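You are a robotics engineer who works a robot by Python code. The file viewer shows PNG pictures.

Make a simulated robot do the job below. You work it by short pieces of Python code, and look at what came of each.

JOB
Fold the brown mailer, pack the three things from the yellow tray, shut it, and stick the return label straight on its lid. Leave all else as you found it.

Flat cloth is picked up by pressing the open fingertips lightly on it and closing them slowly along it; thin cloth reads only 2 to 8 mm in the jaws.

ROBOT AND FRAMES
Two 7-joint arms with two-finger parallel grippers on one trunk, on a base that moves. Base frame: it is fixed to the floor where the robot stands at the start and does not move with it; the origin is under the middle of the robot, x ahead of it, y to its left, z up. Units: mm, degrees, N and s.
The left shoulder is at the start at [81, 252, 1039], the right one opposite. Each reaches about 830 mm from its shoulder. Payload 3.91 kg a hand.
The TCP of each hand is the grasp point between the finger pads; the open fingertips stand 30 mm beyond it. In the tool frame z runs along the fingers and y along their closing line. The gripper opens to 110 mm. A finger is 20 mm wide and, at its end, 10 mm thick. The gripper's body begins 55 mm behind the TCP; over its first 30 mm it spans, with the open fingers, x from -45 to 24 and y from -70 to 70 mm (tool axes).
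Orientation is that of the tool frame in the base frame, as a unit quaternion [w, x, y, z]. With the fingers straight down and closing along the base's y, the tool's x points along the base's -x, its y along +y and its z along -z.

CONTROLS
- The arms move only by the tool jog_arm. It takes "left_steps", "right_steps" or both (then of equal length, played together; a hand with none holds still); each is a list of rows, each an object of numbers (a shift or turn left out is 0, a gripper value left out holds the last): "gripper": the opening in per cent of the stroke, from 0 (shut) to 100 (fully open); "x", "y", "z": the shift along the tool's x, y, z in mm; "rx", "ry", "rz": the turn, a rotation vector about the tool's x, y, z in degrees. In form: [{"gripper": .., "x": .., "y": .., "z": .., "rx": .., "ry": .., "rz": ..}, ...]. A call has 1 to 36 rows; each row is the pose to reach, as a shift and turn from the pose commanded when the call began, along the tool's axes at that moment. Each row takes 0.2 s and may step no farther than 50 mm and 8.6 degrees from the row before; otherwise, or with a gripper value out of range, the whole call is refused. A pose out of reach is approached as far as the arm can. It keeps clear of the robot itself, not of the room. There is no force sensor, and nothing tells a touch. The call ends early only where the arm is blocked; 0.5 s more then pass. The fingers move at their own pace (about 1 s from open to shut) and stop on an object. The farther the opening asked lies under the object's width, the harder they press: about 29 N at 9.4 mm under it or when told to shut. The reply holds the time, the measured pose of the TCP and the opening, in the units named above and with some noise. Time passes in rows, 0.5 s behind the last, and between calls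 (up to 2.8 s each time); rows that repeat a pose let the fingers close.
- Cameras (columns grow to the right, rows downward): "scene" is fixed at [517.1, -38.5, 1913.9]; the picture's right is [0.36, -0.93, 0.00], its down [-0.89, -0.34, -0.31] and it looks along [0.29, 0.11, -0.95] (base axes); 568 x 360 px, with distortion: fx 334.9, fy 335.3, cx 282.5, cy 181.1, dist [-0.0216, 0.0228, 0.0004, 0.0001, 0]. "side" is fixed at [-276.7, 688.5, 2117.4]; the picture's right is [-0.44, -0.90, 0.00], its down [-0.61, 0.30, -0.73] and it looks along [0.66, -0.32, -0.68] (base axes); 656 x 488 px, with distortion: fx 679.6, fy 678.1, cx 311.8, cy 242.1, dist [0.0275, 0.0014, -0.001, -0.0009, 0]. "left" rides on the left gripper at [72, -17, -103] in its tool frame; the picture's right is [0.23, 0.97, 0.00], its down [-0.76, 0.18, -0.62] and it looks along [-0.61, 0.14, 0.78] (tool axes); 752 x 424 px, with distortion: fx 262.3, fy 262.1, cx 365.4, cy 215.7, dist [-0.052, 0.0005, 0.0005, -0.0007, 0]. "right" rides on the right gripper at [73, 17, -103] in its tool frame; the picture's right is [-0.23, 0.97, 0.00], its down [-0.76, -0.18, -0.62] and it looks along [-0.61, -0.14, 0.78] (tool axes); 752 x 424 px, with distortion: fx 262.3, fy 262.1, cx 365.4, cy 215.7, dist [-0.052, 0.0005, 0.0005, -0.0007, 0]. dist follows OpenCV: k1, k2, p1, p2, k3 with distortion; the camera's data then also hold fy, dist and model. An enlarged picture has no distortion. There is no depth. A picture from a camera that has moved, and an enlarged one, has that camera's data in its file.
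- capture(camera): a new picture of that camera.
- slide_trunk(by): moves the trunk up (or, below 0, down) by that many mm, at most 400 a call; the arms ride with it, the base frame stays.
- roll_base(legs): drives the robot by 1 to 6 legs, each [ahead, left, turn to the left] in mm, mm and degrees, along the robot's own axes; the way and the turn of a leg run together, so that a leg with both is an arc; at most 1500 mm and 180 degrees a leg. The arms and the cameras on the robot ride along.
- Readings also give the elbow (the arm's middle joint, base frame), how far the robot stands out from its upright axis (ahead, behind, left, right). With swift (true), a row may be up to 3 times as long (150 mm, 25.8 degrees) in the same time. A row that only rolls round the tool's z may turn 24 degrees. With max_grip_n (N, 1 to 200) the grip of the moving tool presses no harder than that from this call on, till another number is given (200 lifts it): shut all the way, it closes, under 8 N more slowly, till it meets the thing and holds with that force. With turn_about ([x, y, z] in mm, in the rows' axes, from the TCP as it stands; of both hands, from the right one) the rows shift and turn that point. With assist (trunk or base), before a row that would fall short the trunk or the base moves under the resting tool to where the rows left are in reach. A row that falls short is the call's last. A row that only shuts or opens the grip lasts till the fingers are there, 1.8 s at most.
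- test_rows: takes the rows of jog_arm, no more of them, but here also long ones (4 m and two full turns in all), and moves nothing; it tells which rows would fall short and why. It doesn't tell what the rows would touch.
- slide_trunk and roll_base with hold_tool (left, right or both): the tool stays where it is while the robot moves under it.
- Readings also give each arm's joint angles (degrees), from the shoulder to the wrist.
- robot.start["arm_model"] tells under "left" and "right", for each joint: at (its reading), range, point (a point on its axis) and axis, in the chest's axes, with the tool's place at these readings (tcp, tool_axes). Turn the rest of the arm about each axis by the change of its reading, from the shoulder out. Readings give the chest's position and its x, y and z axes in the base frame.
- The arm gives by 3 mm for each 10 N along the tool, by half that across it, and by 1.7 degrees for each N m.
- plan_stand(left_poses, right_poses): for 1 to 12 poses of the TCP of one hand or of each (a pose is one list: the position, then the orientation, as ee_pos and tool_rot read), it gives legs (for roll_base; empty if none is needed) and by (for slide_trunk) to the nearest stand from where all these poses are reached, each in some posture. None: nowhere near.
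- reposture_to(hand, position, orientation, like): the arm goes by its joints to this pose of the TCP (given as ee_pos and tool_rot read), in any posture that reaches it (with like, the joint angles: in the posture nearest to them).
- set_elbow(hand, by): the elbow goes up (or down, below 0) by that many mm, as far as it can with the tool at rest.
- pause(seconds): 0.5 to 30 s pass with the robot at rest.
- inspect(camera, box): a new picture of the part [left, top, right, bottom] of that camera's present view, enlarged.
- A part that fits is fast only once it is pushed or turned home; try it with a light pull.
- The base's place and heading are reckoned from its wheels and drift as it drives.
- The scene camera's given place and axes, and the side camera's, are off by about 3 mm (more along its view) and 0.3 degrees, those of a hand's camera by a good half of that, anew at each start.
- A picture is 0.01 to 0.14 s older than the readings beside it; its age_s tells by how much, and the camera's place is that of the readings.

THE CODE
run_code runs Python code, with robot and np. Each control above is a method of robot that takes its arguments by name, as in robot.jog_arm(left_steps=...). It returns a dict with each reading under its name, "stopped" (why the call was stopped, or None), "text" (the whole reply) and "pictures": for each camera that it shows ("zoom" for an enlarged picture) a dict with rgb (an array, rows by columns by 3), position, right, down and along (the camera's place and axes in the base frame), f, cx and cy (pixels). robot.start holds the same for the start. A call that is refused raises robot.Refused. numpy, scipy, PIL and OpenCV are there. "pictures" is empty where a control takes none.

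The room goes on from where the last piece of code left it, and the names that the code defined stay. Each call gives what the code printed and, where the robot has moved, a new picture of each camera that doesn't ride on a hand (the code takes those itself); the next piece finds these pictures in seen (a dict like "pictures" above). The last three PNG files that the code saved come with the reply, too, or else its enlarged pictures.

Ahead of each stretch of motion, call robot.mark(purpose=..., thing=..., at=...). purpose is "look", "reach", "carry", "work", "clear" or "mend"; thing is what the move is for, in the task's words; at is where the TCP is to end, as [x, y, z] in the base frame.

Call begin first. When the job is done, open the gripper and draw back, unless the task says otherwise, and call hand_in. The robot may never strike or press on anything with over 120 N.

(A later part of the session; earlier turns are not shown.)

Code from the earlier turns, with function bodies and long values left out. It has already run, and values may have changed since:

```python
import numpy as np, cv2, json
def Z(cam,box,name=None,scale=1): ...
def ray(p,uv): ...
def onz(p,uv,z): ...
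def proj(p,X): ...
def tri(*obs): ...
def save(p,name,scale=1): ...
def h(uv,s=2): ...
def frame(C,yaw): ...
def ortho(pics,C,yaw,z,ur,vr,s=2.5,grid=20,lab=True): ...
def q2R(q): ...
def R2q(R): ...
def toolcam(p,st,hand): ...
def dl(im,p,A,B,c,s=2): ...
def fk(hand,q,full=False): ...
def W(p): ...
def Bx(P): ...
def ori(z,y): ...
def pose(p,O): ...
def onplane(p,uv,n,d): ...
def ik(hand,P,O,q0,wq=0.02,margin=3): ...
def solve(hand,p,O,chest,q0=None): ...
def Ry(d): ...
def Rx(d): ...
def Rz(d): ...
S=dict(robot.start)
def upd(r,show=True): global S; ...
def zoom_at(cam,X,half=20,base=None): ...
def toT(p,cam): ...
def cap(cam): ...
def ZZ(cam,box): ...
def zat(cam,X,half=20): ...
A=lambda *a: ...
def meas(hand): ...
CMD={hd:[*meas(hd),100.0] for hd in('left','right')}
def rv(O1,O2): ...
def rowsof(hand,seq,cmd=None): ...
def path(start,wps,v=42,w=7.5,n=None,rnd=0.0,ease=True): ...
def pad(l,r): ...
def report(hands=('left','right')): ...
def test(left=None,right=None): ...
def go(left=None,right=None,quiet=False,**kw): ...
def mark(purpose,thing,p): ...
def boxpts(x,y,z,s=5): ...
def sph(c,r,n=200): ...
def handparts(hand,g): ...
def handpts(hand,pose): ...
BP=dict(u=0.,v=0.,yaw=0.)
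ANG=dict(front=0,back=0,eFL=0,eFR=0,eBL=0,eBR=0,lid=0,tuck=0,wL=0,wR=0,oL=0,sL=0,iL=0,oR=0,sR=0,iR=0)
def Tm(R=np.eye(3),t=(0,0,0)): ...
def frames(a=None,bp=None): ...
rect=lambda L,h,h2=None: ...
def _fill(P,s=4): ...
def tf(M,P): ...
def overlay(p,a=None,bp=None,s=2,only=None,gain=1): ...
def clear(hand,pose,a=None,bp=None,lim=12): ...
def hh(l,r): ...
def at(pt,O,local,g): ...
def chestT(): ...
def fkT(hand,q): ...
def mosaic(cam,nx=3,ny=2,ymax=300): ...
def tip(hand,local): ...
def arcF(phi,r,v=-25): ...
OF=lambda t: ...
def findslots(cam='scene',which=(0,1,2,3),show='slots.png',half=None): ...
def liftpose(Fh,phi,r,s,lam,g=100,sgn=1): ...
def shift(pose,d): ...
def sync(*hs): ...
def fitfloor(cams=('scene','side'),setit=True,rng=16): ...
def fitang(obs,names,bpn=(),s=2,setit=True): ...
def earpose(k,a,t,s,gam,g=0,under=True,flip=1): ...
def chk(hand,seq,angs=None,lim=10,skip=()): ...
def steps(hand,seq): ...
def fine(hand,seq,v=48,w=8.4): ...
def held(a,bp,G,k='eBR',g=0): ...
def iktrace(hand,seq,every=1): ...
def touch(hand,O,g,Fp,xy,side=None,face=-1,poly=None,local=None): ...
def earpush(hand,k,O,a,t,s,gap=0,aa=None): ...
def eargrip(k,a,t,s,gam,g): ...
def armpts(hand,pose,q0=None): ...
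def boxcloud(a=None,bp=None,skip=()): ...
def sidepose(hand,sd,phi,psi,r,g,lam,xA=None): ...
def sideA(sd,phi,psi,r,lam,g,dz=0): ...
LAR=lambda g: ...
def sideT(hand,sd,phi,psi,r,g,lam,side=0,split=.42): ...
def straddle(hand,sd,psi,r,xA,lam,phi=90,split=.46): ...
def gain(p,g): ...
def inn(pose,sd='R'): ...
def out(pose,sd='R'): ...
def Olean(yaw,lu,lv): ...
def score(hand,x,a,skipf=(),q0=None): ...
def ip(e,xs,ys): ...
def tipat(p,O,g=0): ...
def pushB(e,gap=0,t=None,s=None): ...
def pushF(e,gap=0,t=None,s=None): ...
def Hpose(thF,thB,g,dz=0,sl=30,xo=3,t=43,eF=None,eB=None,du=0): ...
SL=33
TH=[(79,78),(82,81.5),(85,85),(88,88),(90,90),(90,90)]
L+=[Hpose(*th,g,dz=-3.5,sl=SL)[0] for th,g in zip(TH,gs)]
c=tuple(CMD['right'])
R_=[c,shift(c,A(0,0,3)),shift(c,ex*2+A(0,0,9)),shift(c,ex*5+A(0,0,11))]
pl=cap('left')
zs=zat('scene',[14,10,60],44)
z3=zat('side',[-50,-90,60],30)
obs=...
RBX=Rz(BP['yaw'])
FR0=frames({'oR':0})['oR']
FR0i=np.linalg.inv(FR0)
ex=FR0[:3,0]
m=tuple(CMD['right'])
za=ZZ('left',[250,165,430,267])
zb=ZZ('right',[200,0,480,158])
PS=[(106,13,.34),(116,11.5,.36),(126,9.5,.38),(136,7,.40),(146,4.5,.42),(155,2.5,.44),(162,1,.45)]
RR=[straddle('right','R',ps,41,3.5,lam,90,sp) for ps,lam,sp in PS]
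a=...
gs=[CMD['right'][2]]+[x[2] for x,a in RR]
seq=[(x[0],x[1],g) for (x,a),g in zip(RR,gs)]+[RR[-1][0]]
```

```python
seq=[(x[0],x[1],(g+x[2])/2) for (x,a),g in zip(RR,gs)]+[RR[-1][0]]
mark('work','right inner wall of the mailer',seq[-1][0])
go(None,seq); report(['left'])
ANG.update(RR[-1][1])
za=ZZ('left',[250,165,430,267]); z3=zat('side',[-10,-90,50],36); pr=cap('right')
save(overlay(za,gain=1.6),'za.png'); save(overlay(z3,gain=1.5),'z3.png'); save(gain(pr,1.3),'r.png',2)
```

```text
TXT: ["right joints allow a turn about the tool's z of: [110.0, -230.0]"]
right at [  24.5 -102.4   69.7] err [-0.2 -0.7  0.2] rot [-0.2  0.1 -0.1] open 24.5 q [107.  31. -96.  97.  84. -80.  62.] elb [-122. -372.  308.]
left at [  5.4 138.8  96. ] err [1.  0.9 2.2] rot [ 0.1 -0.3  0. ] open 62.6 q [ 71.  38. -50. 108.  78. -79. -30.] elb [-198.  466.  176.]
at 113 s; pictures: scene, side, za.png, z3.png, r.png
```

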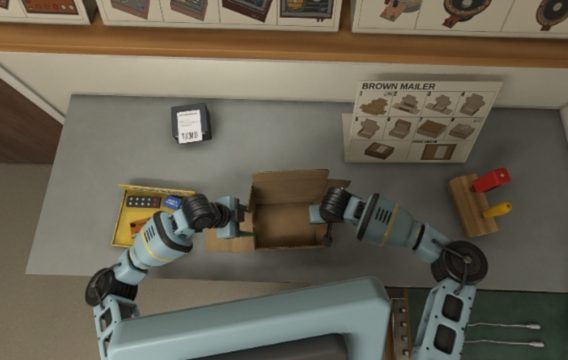

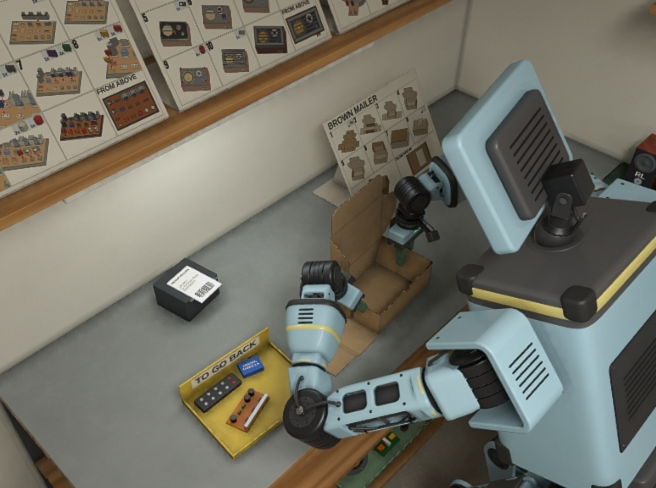

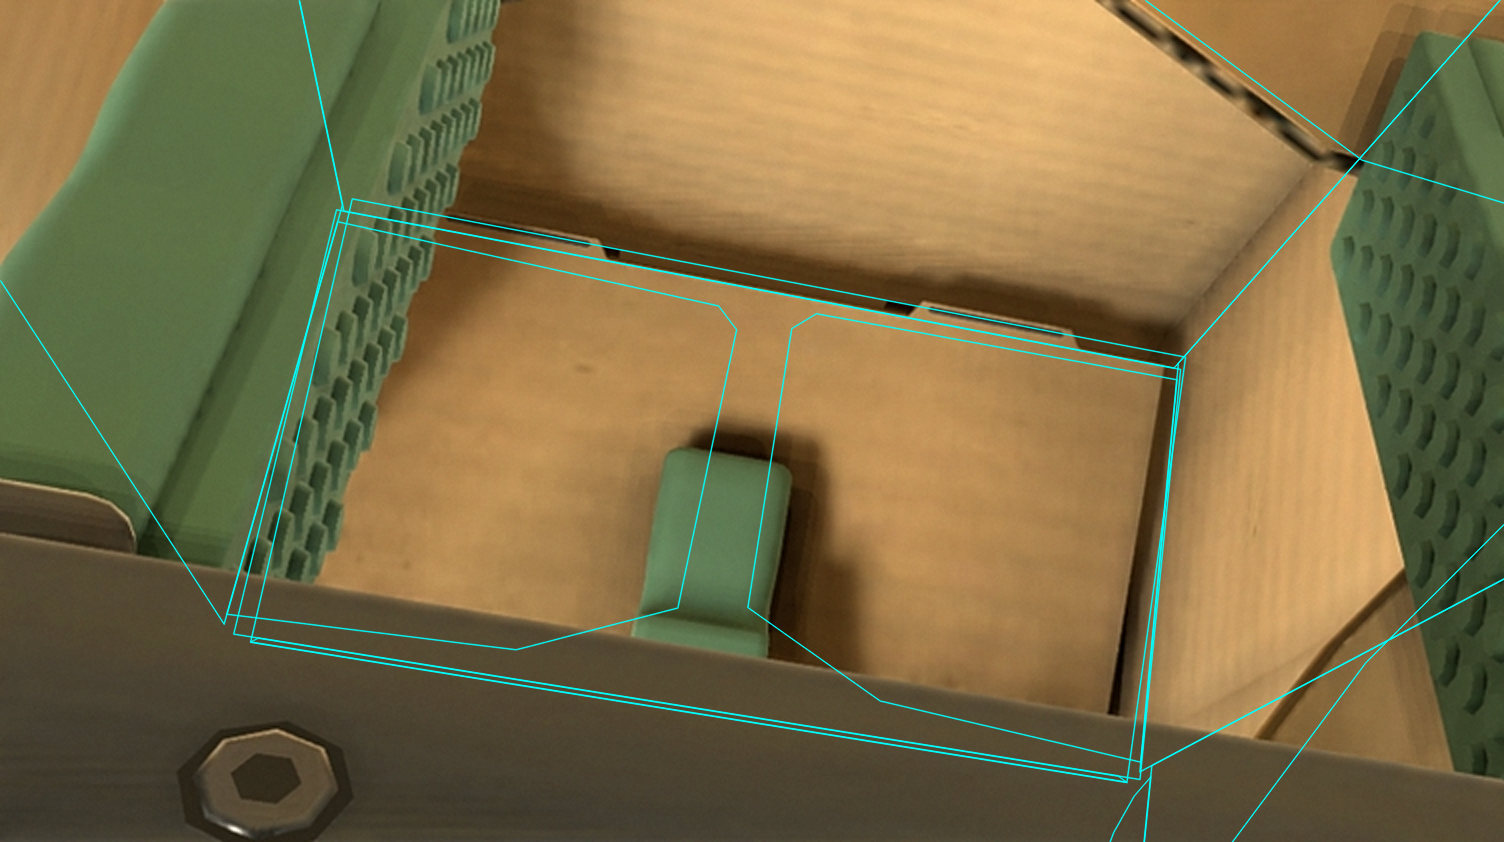

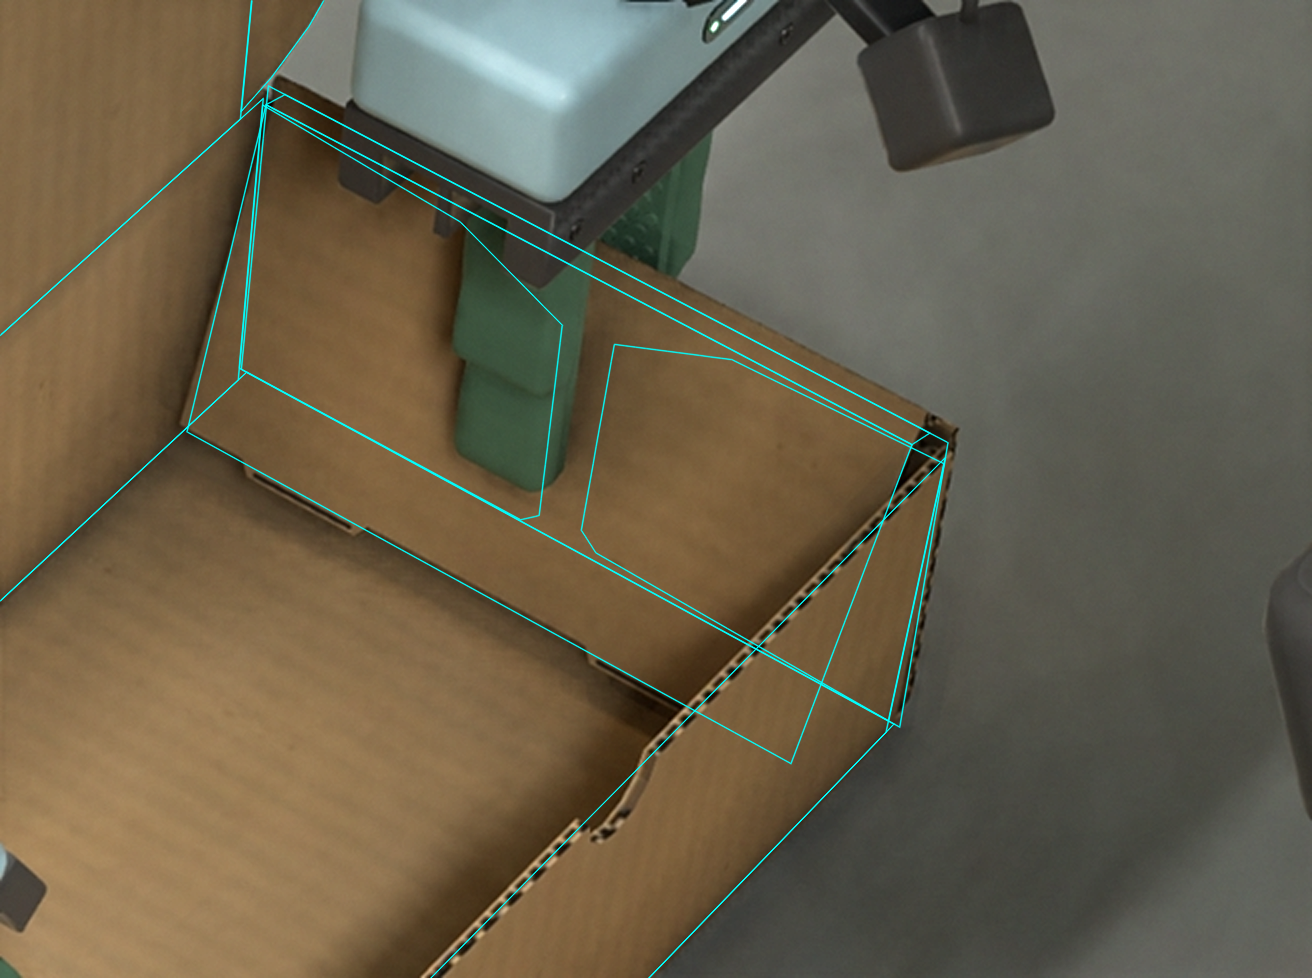

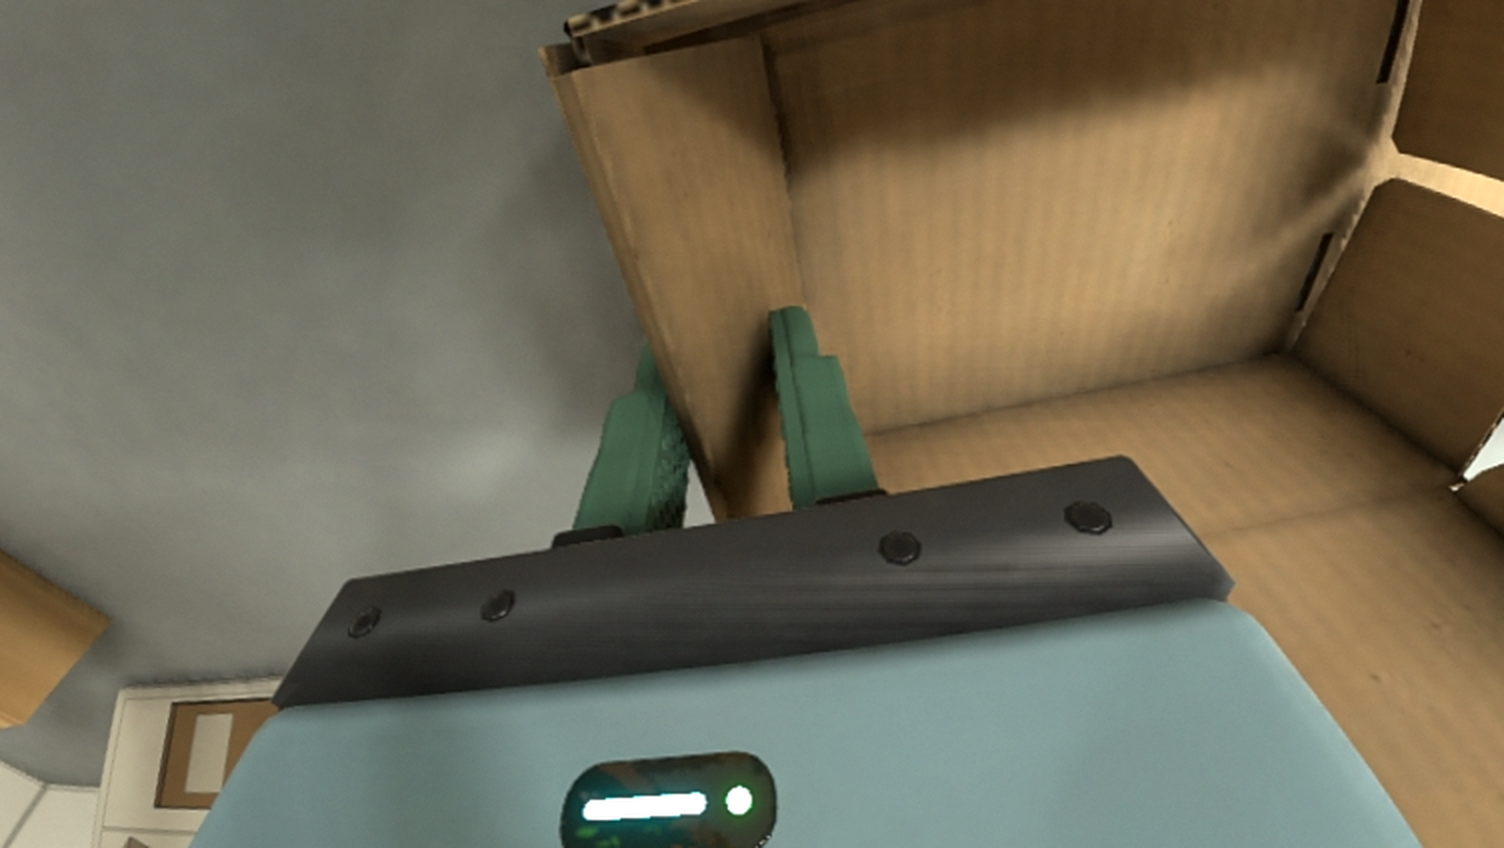

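```python
Ov=FR0[:3,:3]@ori([0,0,-1],[-1,0,0])
def sq_(x,z,g,F0=None,O=None,y=0): return at(tf(FR0 if F0 is None else F0,[x,y,z]),Ov if O is None else O,[0,0,30],g)
seq=[sq_(-6.8,38,18),sq_(-5,35,13),sq_(-3.8,32,8),sq_(-3.5,30,3),sq_(-3.5,29,0),sq_(-3.5,29,0),sq_(-3.5,29,0)]
print(steps('right',seq))
mark('work','right inner wall of the mailer',seq[-1][0])
go(None,seq); report(['left'])
ANG.update(oR=90,sR=90,iR=90)
za=ZZ('left',[250,165,430,267]); z3=zat('side',[10,-100,40],30); zb=ZZ('right',[230,0,420,107])
save(gain(za,1.6),'za.png',2); save(overlay(z3,gain=1.6),'z3.png'); save(gain(zb,1.6),'zb.png',2)
```

```text
('max step', np.float64(3.5), np.float64(1.0))
TXT: ["right joints allow a turn about the tool's z of: [110.0, -230.0]"]
right at [  24.9 -106.9   65.5] err [-0.2 -0.7  7.8] rot [-0.   0.1 -0.1] open 8.0 q [107.  31. -96.  97.  83. -81.  62.] elb [-125. -369.  308.]
left at [  5.2 138.6  93.7] err [ 0.9  0.8 -0.1] rot [-0.  -0.2  0. ] open 62.7 q [ 71.  38. -50. 108.  78. -79. -30.] elb [-199.  464.  174.]
at 115 s; pictures: scene, side, za.png, z3.png, zb.png
```

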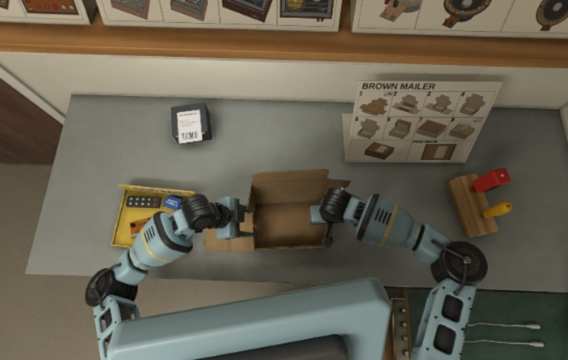

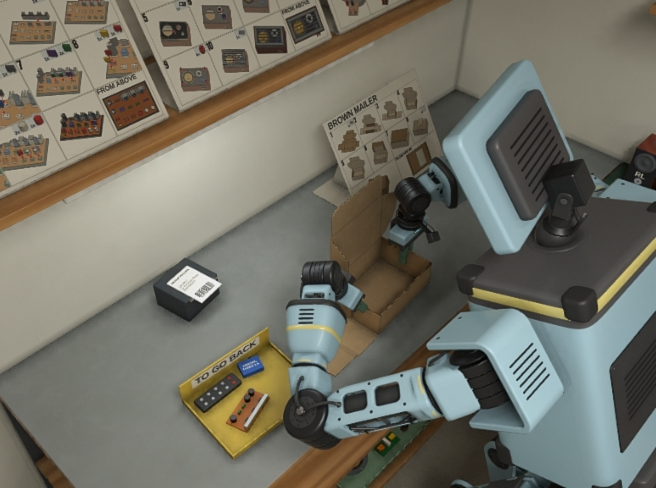

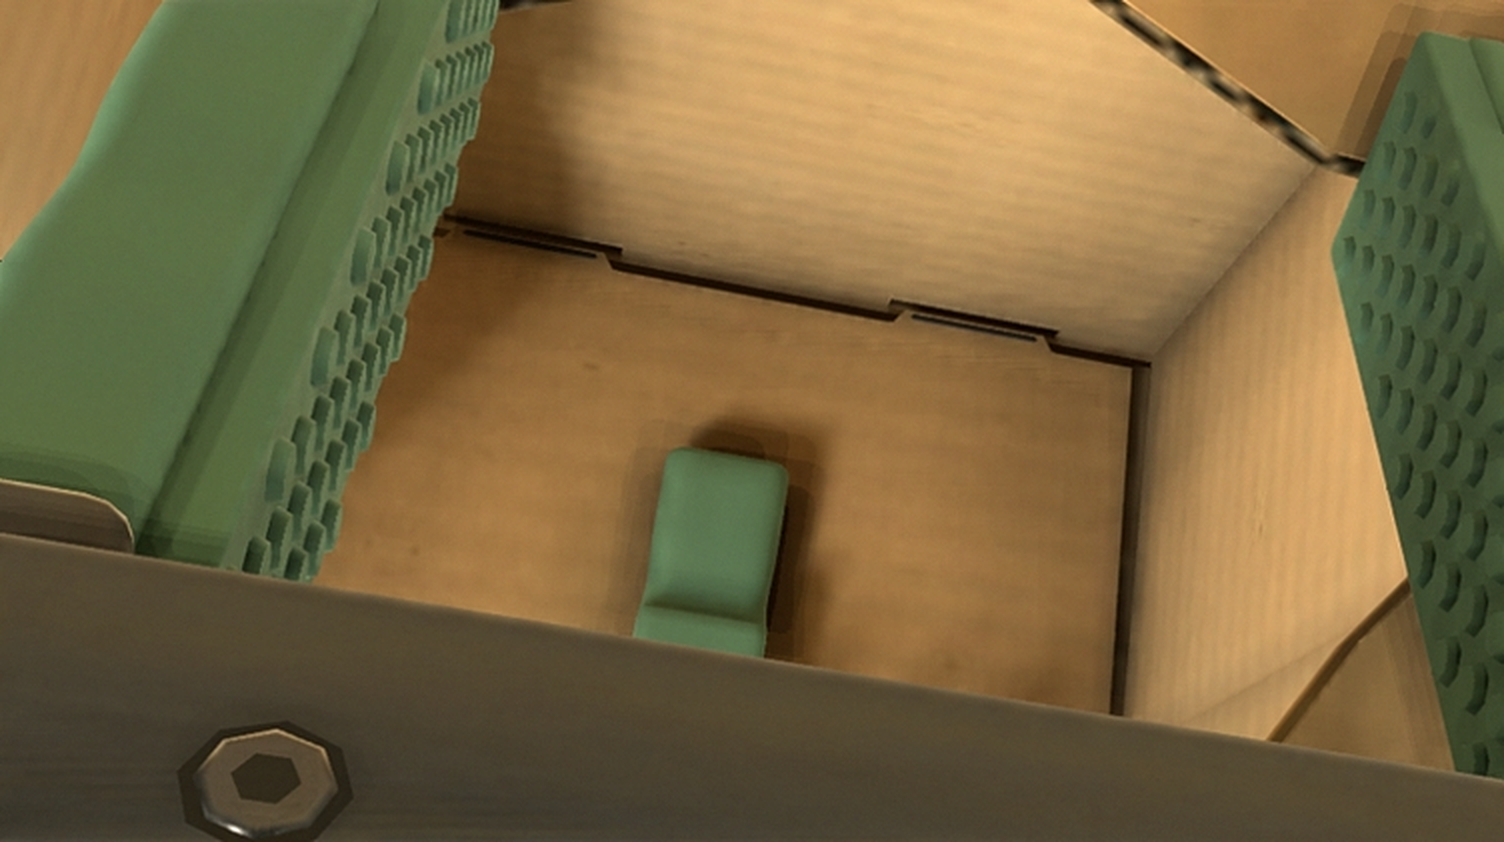

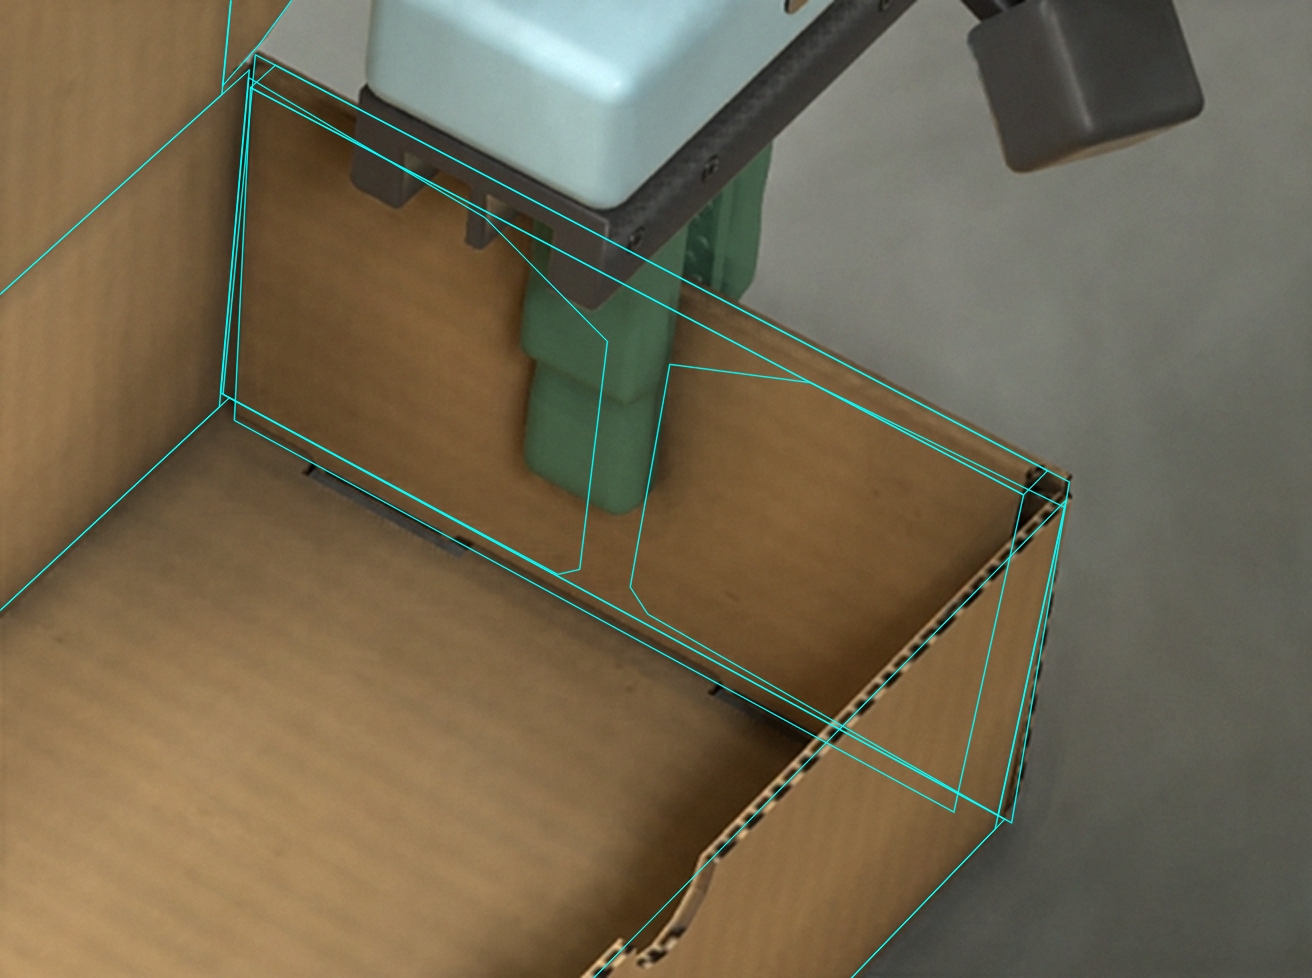

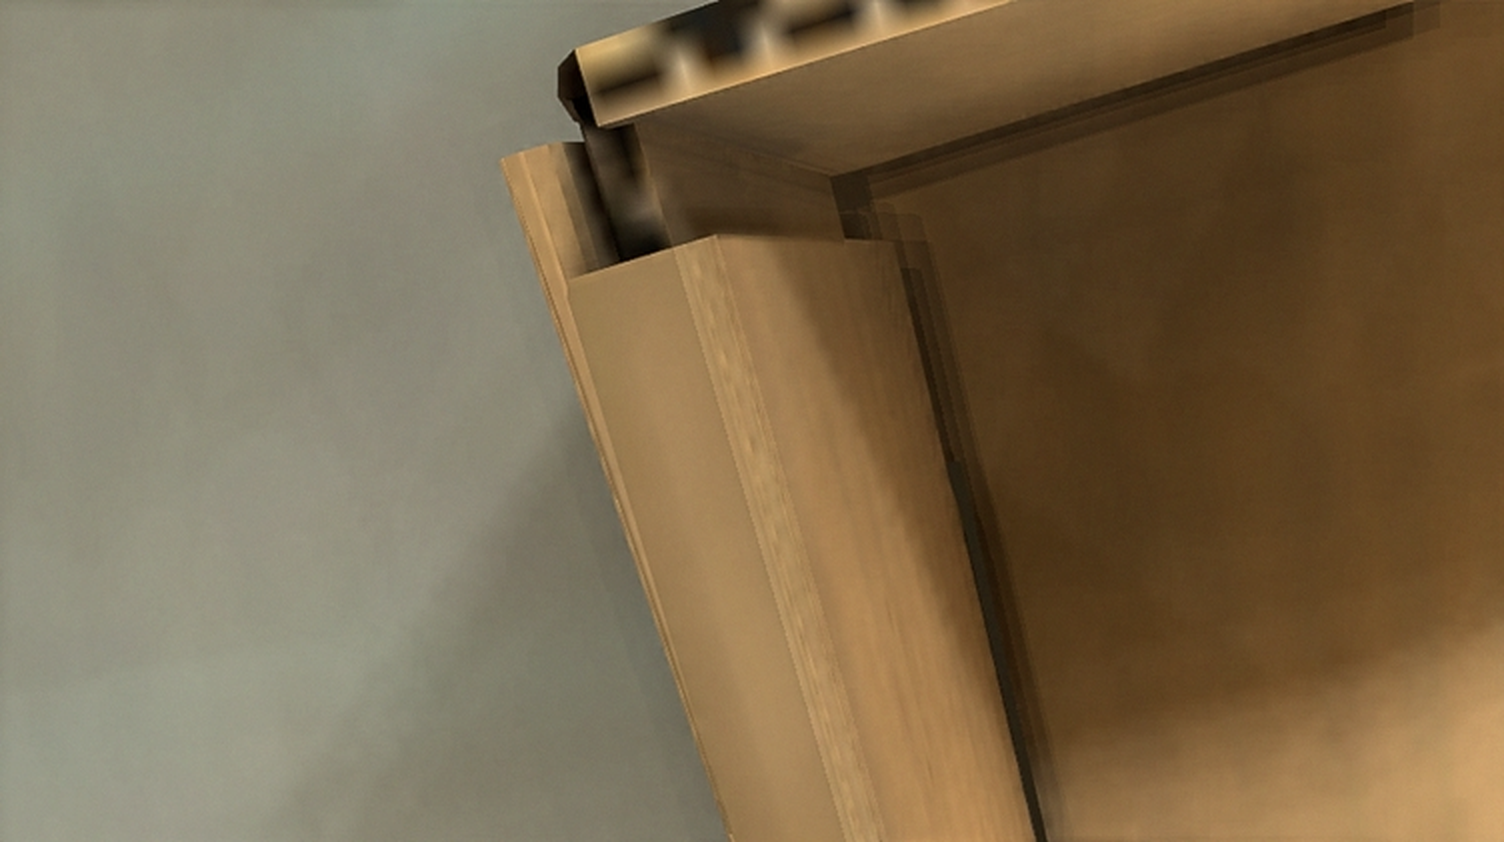

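```python
m=meas('right'); ztip=tf(FR0i,m[0]+m[1]@A(0,0,30)); print('tip',ztip.round(1))
def rock(F0,sg,lam,d,pre,x0=.5,G0=8.,y=0):
    l=np.radians(lam); H=(d+G0*np.sin(l))/np.cos(l); G=G0*np.cos(l)+H*np.sin(l)
    O=F0[:3,:3]@ori([np.sin(l),0,-np.cos(l)],sg*A(np.cos(l),0,np.sin(l)))
    x=at(tf(F0,[x0,y,77.5-pre]),O,[0,sg*G/2,30-d],max(0,(G-8)/1.1)); return x,H,G
d=77.5-ztip[2]
seq=[rock(FR0,-1,lam,d,7)[0] for lam in(3,7,11,14,14)]
print(rock(FR0,-1,0,d,7)[0][0].round(1),CMD['right'][0].round(1),rock(FR0,-1,14,d,7)[1:],steps('right',seq)); chk('right',seq[-1:],lim=14)
mark('work','right inner wall of the mailer',seq[-1][0])
go(None,seq); report(['left']); print(S['text'] if 'text' in S else '')
za=ZZ('left',[250,165,430,267]); z3=zat('side',[10,-100,40],30); zb=ZZ('right',[230,0,420,107])
save(gain(za,1.6),'za.png',2); save(overlay(z3,gain=1.6),'z3.png'); save(gain(zb,1.6),'zb.png',2)
```

```text
tip [-2.9 -0.3 36.8]
[  25.1 -106.2   58.5] [  25.1 -106.2   57.7] (np.float64(43.992067548959426), np.float64(18.405010183000865)) ('max step', np.float64(0.9), np.float64(4.0))
   0 {'fing:eFR': 1.4, 'fing:eBR': 1.4, 'fing:oR': 0.2, 'fing:sR': 1.3, 'fing:iR': 0.6}
TXT: ["right joints allow a turn about the tool's z of: [110.0, -240.0]"]
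right at [  25.2 -105.3   63.6] err [ 0.3 -1.4  7. ] rot [-1.5 -0.1  0. ] open 16.7 q [ 110.   24. -102.   94.   80.  -88.   66.] elb [-106. -336.  320.]
left at [  5.  138.5  93.7] err [ 0.7  0.6 -0.1] rot [ 0.  -0.1  0.1] open 62.8 q [ 71.  38. -50. 108.  78. -79. -30.] elb [-199.  464.  174.]
time_s: 0.0
left_ee_pos: [354.1, 505.8, 994.5]
left_tool_rot: [0.0, -0.001, 1.0, 0.0]
left_opening: 110.0
left_joint angles: [64.4, 108.0, -16.5, 113.5, 110.4, -97.6, 17.5]
left_elbow: [60.0, 572.4, 1134.3]
right_ee_pos: [402.6, -154.2, 962.4]
right_tool_rot: [-0.001, 0.0, 1.0, 0.001]
right_opening: 109.9
right_joint angles: [115.8, 36.4, -59.1, 123.7, 99.8, -115.2, 87.8]
right_elbow: [362.2, -429.4, 1017.7]
trunk travel left (down, up): [-300.0, 214.0]
robot x, y, heading: [0.3, -2.6, 0.1]
stands out: [456.0, 316.0, 642.0, 504.0]
chest position: [63.3, 1.1, 1048.7]
chest axes: [[0.8328, 0.0, -0.5536], [0.0, 1.0, 0.0], [0.5536, 0.0, 0.8328]]
at 116 s; pictures: scene, side, za.png, z3.png, zb.png
```

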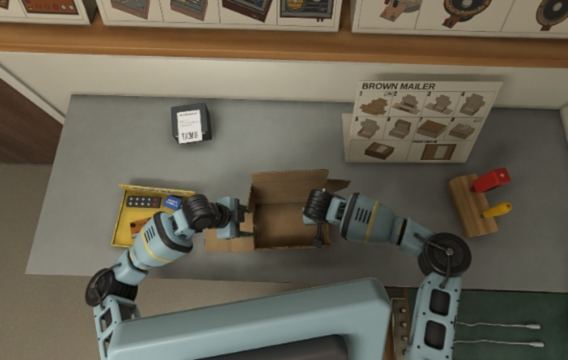

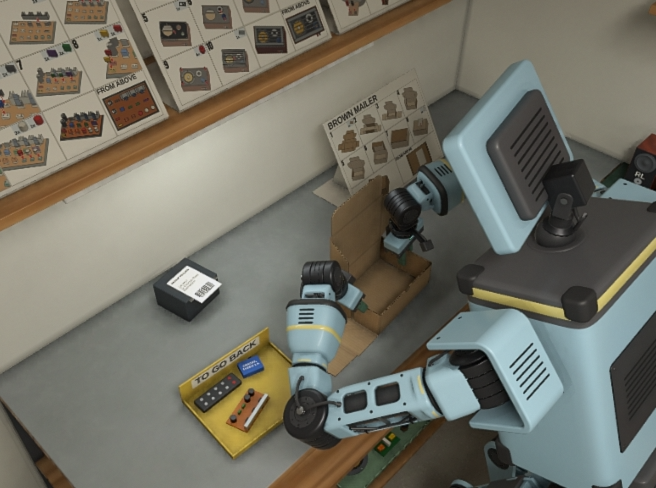

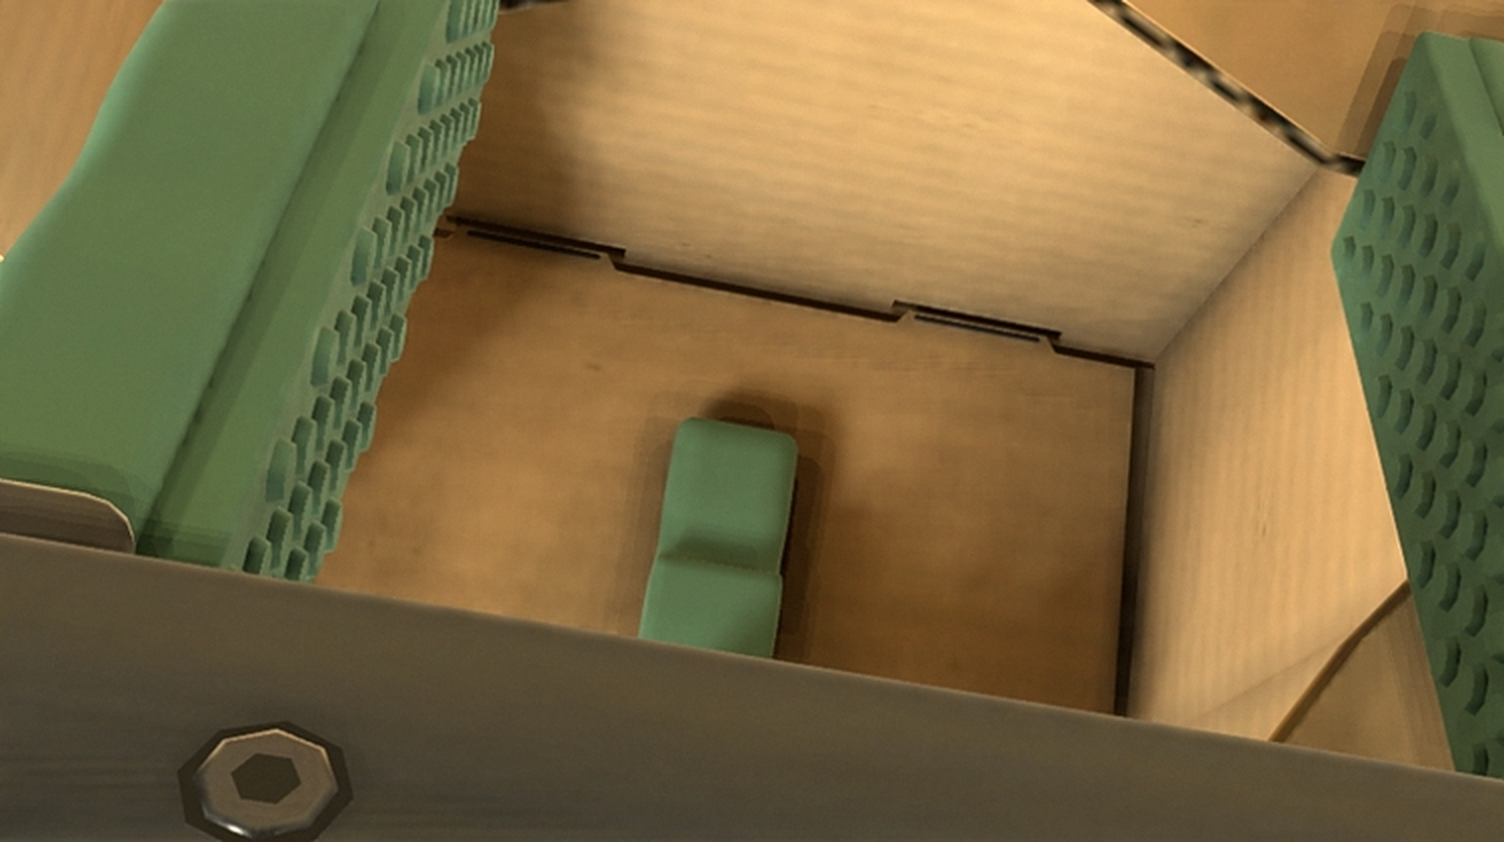

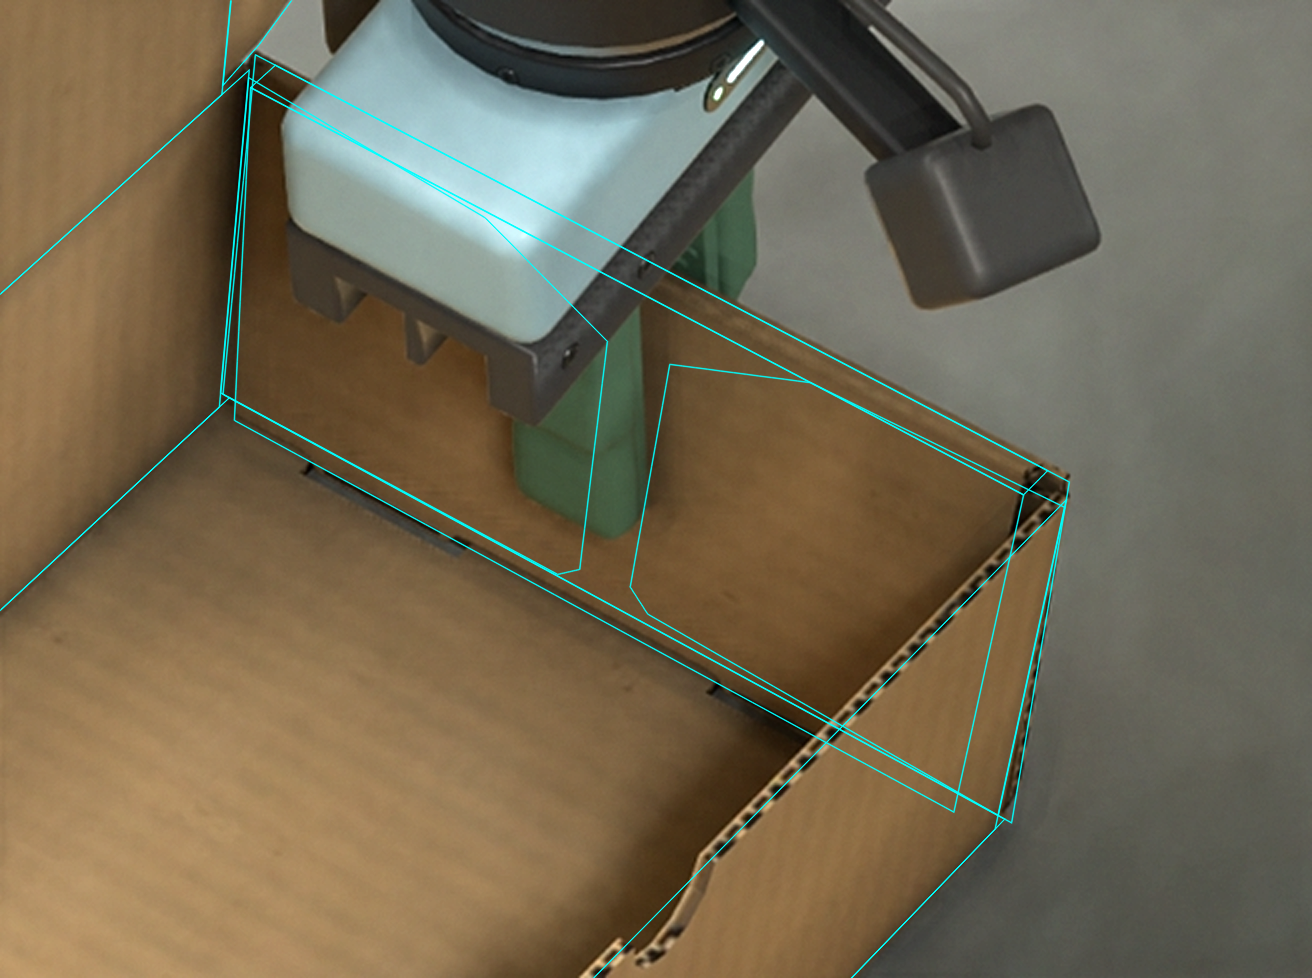

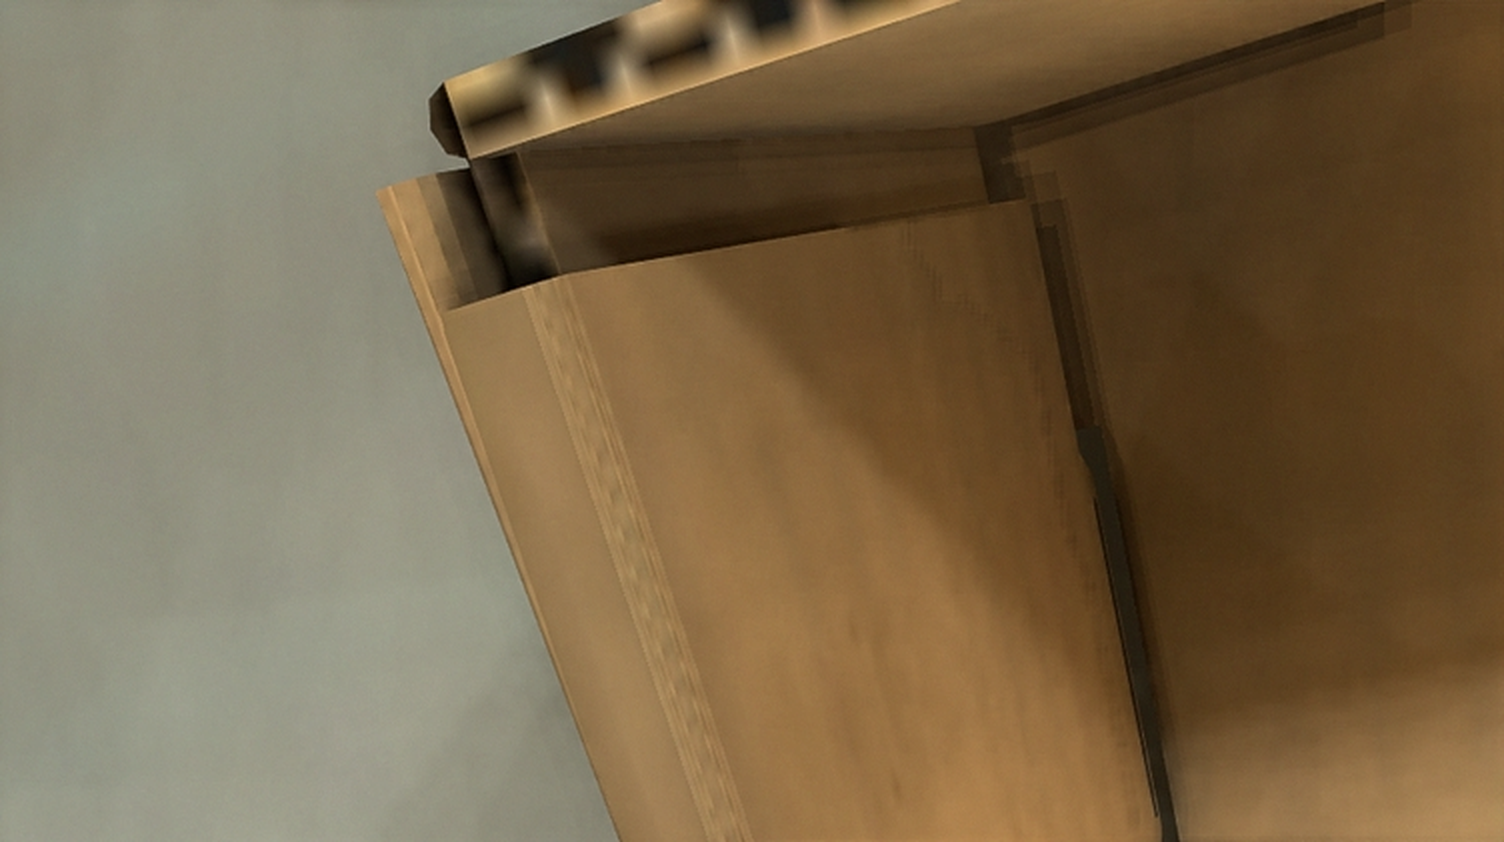

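```python
print({k:v for k,v in S.items() if k not in('text','pictures')}.keys())
F=frames()
z3=zat('side',tf(F['sR'],(3,-72,0)),8); save(overlay(z3,gain=1.7,only=('oR','sR','iR','front')),'z3.png')
z4=zat('side',tf(F['iR'],(74,45,0)),10); save(overlay(z4,gain=2.2,only=('iR','floor')),'z4.png')
z5=zat('left',tf(F['iR'],(74,40,0)),12); save(gain(z5,1.8),'z5.png',2)
```

```text
dict_keys(['stopped', 'time_s', 'left_ee_pos', 'left_tool_rot', 'left_opening', 'left_joint angles', 'left_elbow', 'right_ee_pos', 'right_tool_rot', 'right_opening', 'right_joint angles', 'right_elbow', 'trunk travel left (down, up)', 'robot x, y, heading', 'stands out', 'chest position', 'chest axes', 'arm_model', "left joints allow a turn about the tool's z of", "right joints allow a turn about the tool's z of", 'stopped in row 7 (right hand)'])
at 116 s; pictures: z3.png, z4.png, z5.png
```

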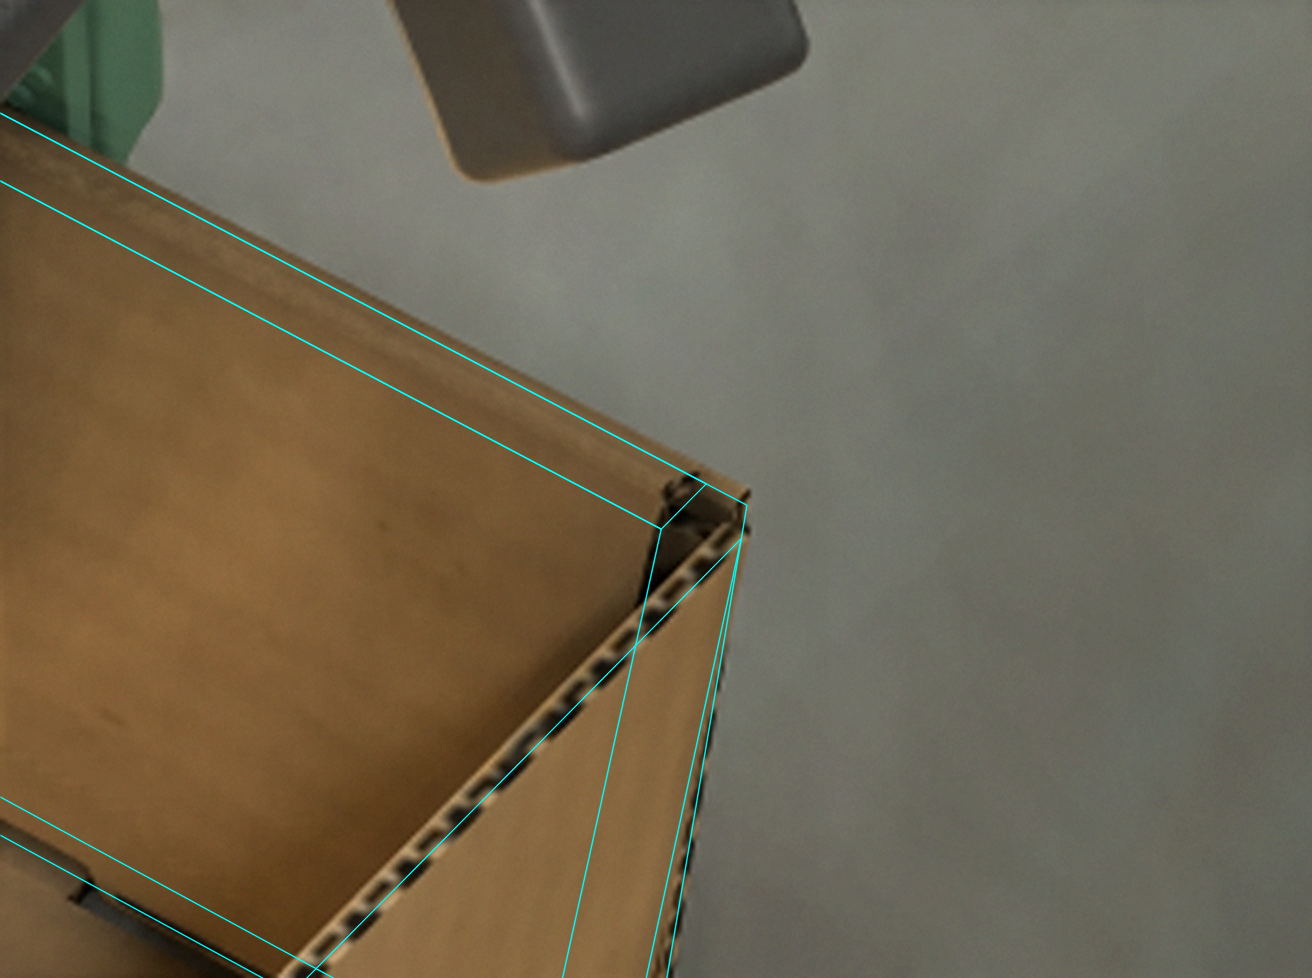

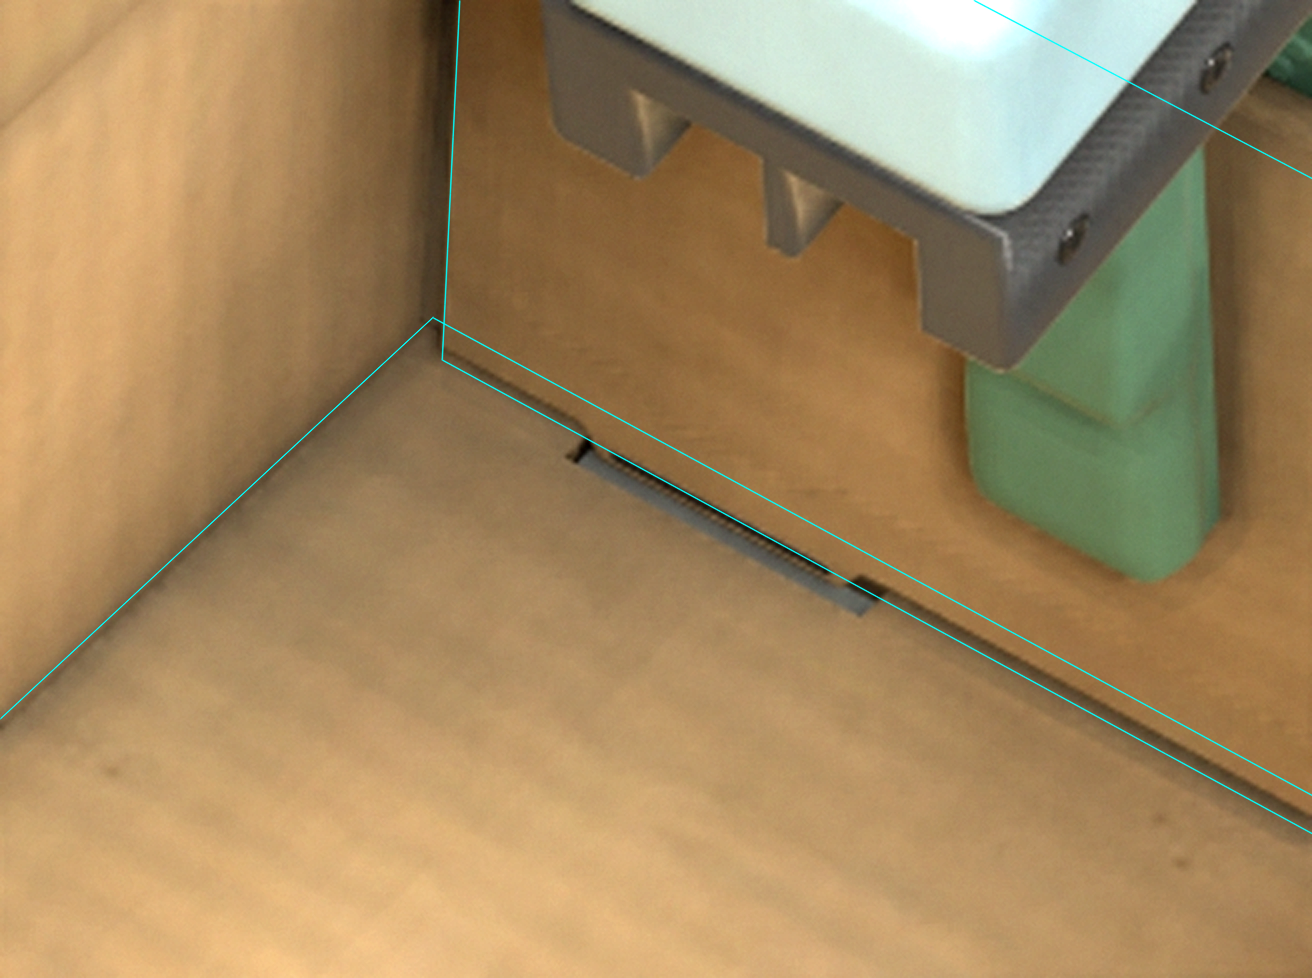

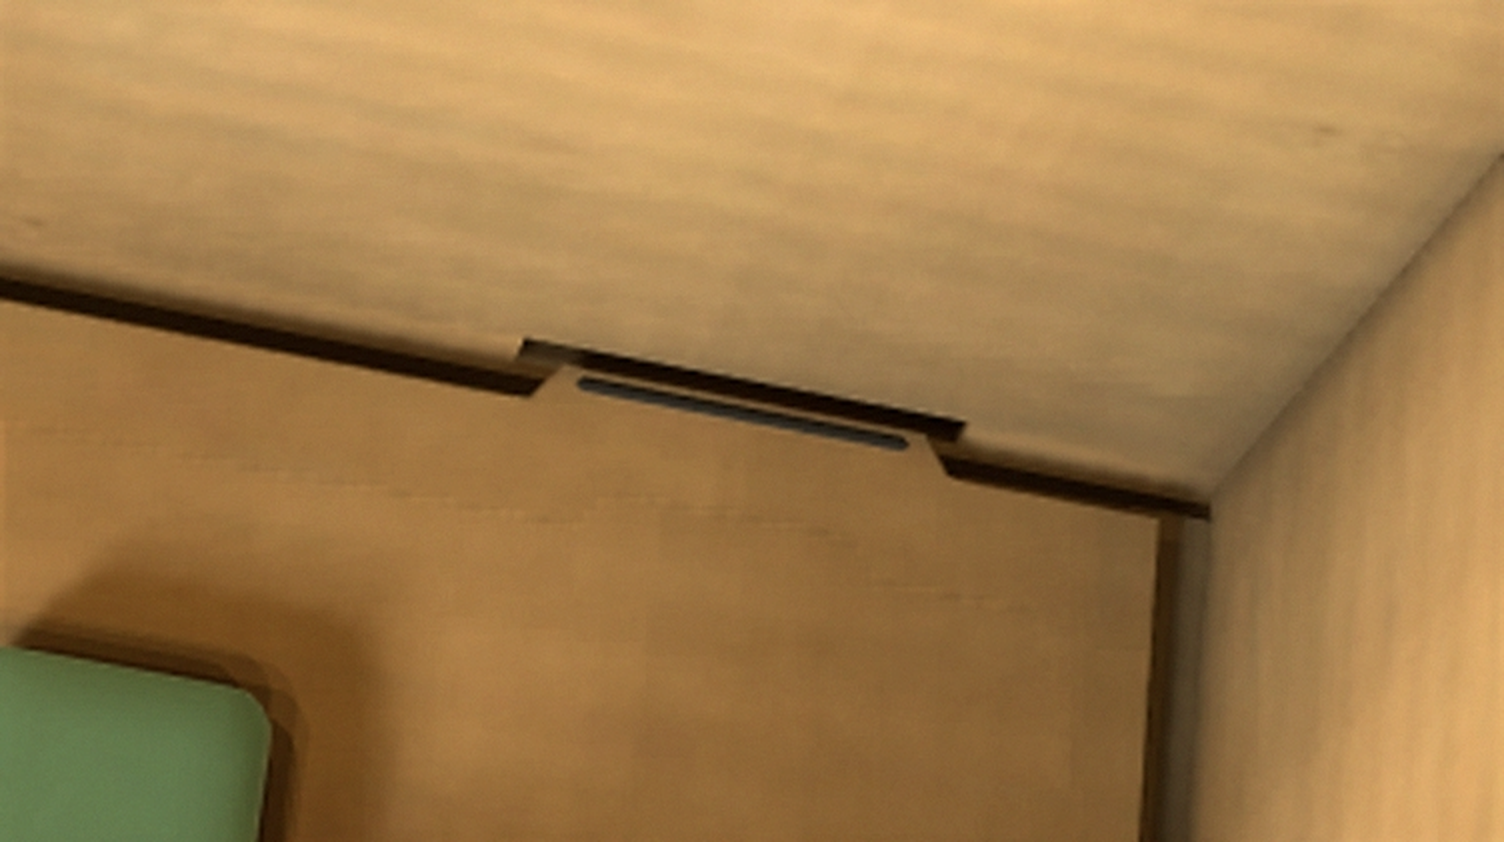

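```python
def deep(F0,sg,beta,lam,x,z,gmm,y=0):
    """straddle of a side wall: lam leans inward, beta tips the hand toward the robot"""
    l=np.radians(lam); O=F0[:3,:3]@ori([np.sin(l),0,-np.cos(l)],sg*A(np.cos(l),0,np.sin(l)))
    O=RBX@Ry(-beta)@RBX.T@O
    return at(tf(F0,[x,y,z]),O,[0,0,30],gmm/1.1)
m=meas('right'); print(tf(FR0i,m[0]+m[1]@A(0,0,30)).round(1), tf(FR0i,CMD['right'][0]+CMD['right'][1]@A(0,0,30)).round(1))
seq=[deep(FR0,-1,3,10,-0.8,30,18),deep(FR0,-1,9,5,-2.6,26,16),deep(FR0,-1,15.5,1.5,-3.8,22.5,14),deep(FR0,-1,21.5,0,-4.2,20,13),deep(FR0,-1,26,0,-4.2,18,12.5)]
print(seq[-1][1][:,2].round(2),steps('right',seq)); chk('right',seq[-1:],lim=16); iktrace('right',seq,2); test(None,seq)
print('palm edge',tf(FR0i,seq[-1][0]+seq[-1][1]@A(24,0,-55)).round(1))
```

```text
[ 2.1  0.3 35.6] [ 1.4  0.  28.7]
[ 0.4  0.  -0.9] ('max step', np.float64(5.3), np.float64(7.8))
   0 {'fing:floor': 13.6, 'fing:eFR': 5.0, 'fing:eBR': 5.0, 'fing:oR': 2.1, 'fing:sR': 2.1, 'fing:iR': 3.5, 'fing:table': 14.9, 'body:eFR': 5.4, 'body:oR': 2.1, 'body:sR': 2.2, 'body:iR': 3.6}
   0 [ 109.   26. -101.   97.   78.  -85.   68.] 0.0 [-111. -346.  316.]
   2 [104.  35. -98. 109.  62. -77.  75.] 0.0 [-136. -390.  294.]
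   4 [ 99.  38. -97. 116.  46. -75.  81.] 0.0 [-151. -406.  272.]
test: every row is in reach
palm edge [ -4.2 -58.8  83.9]
at 116 s; pictures: scene, side
```

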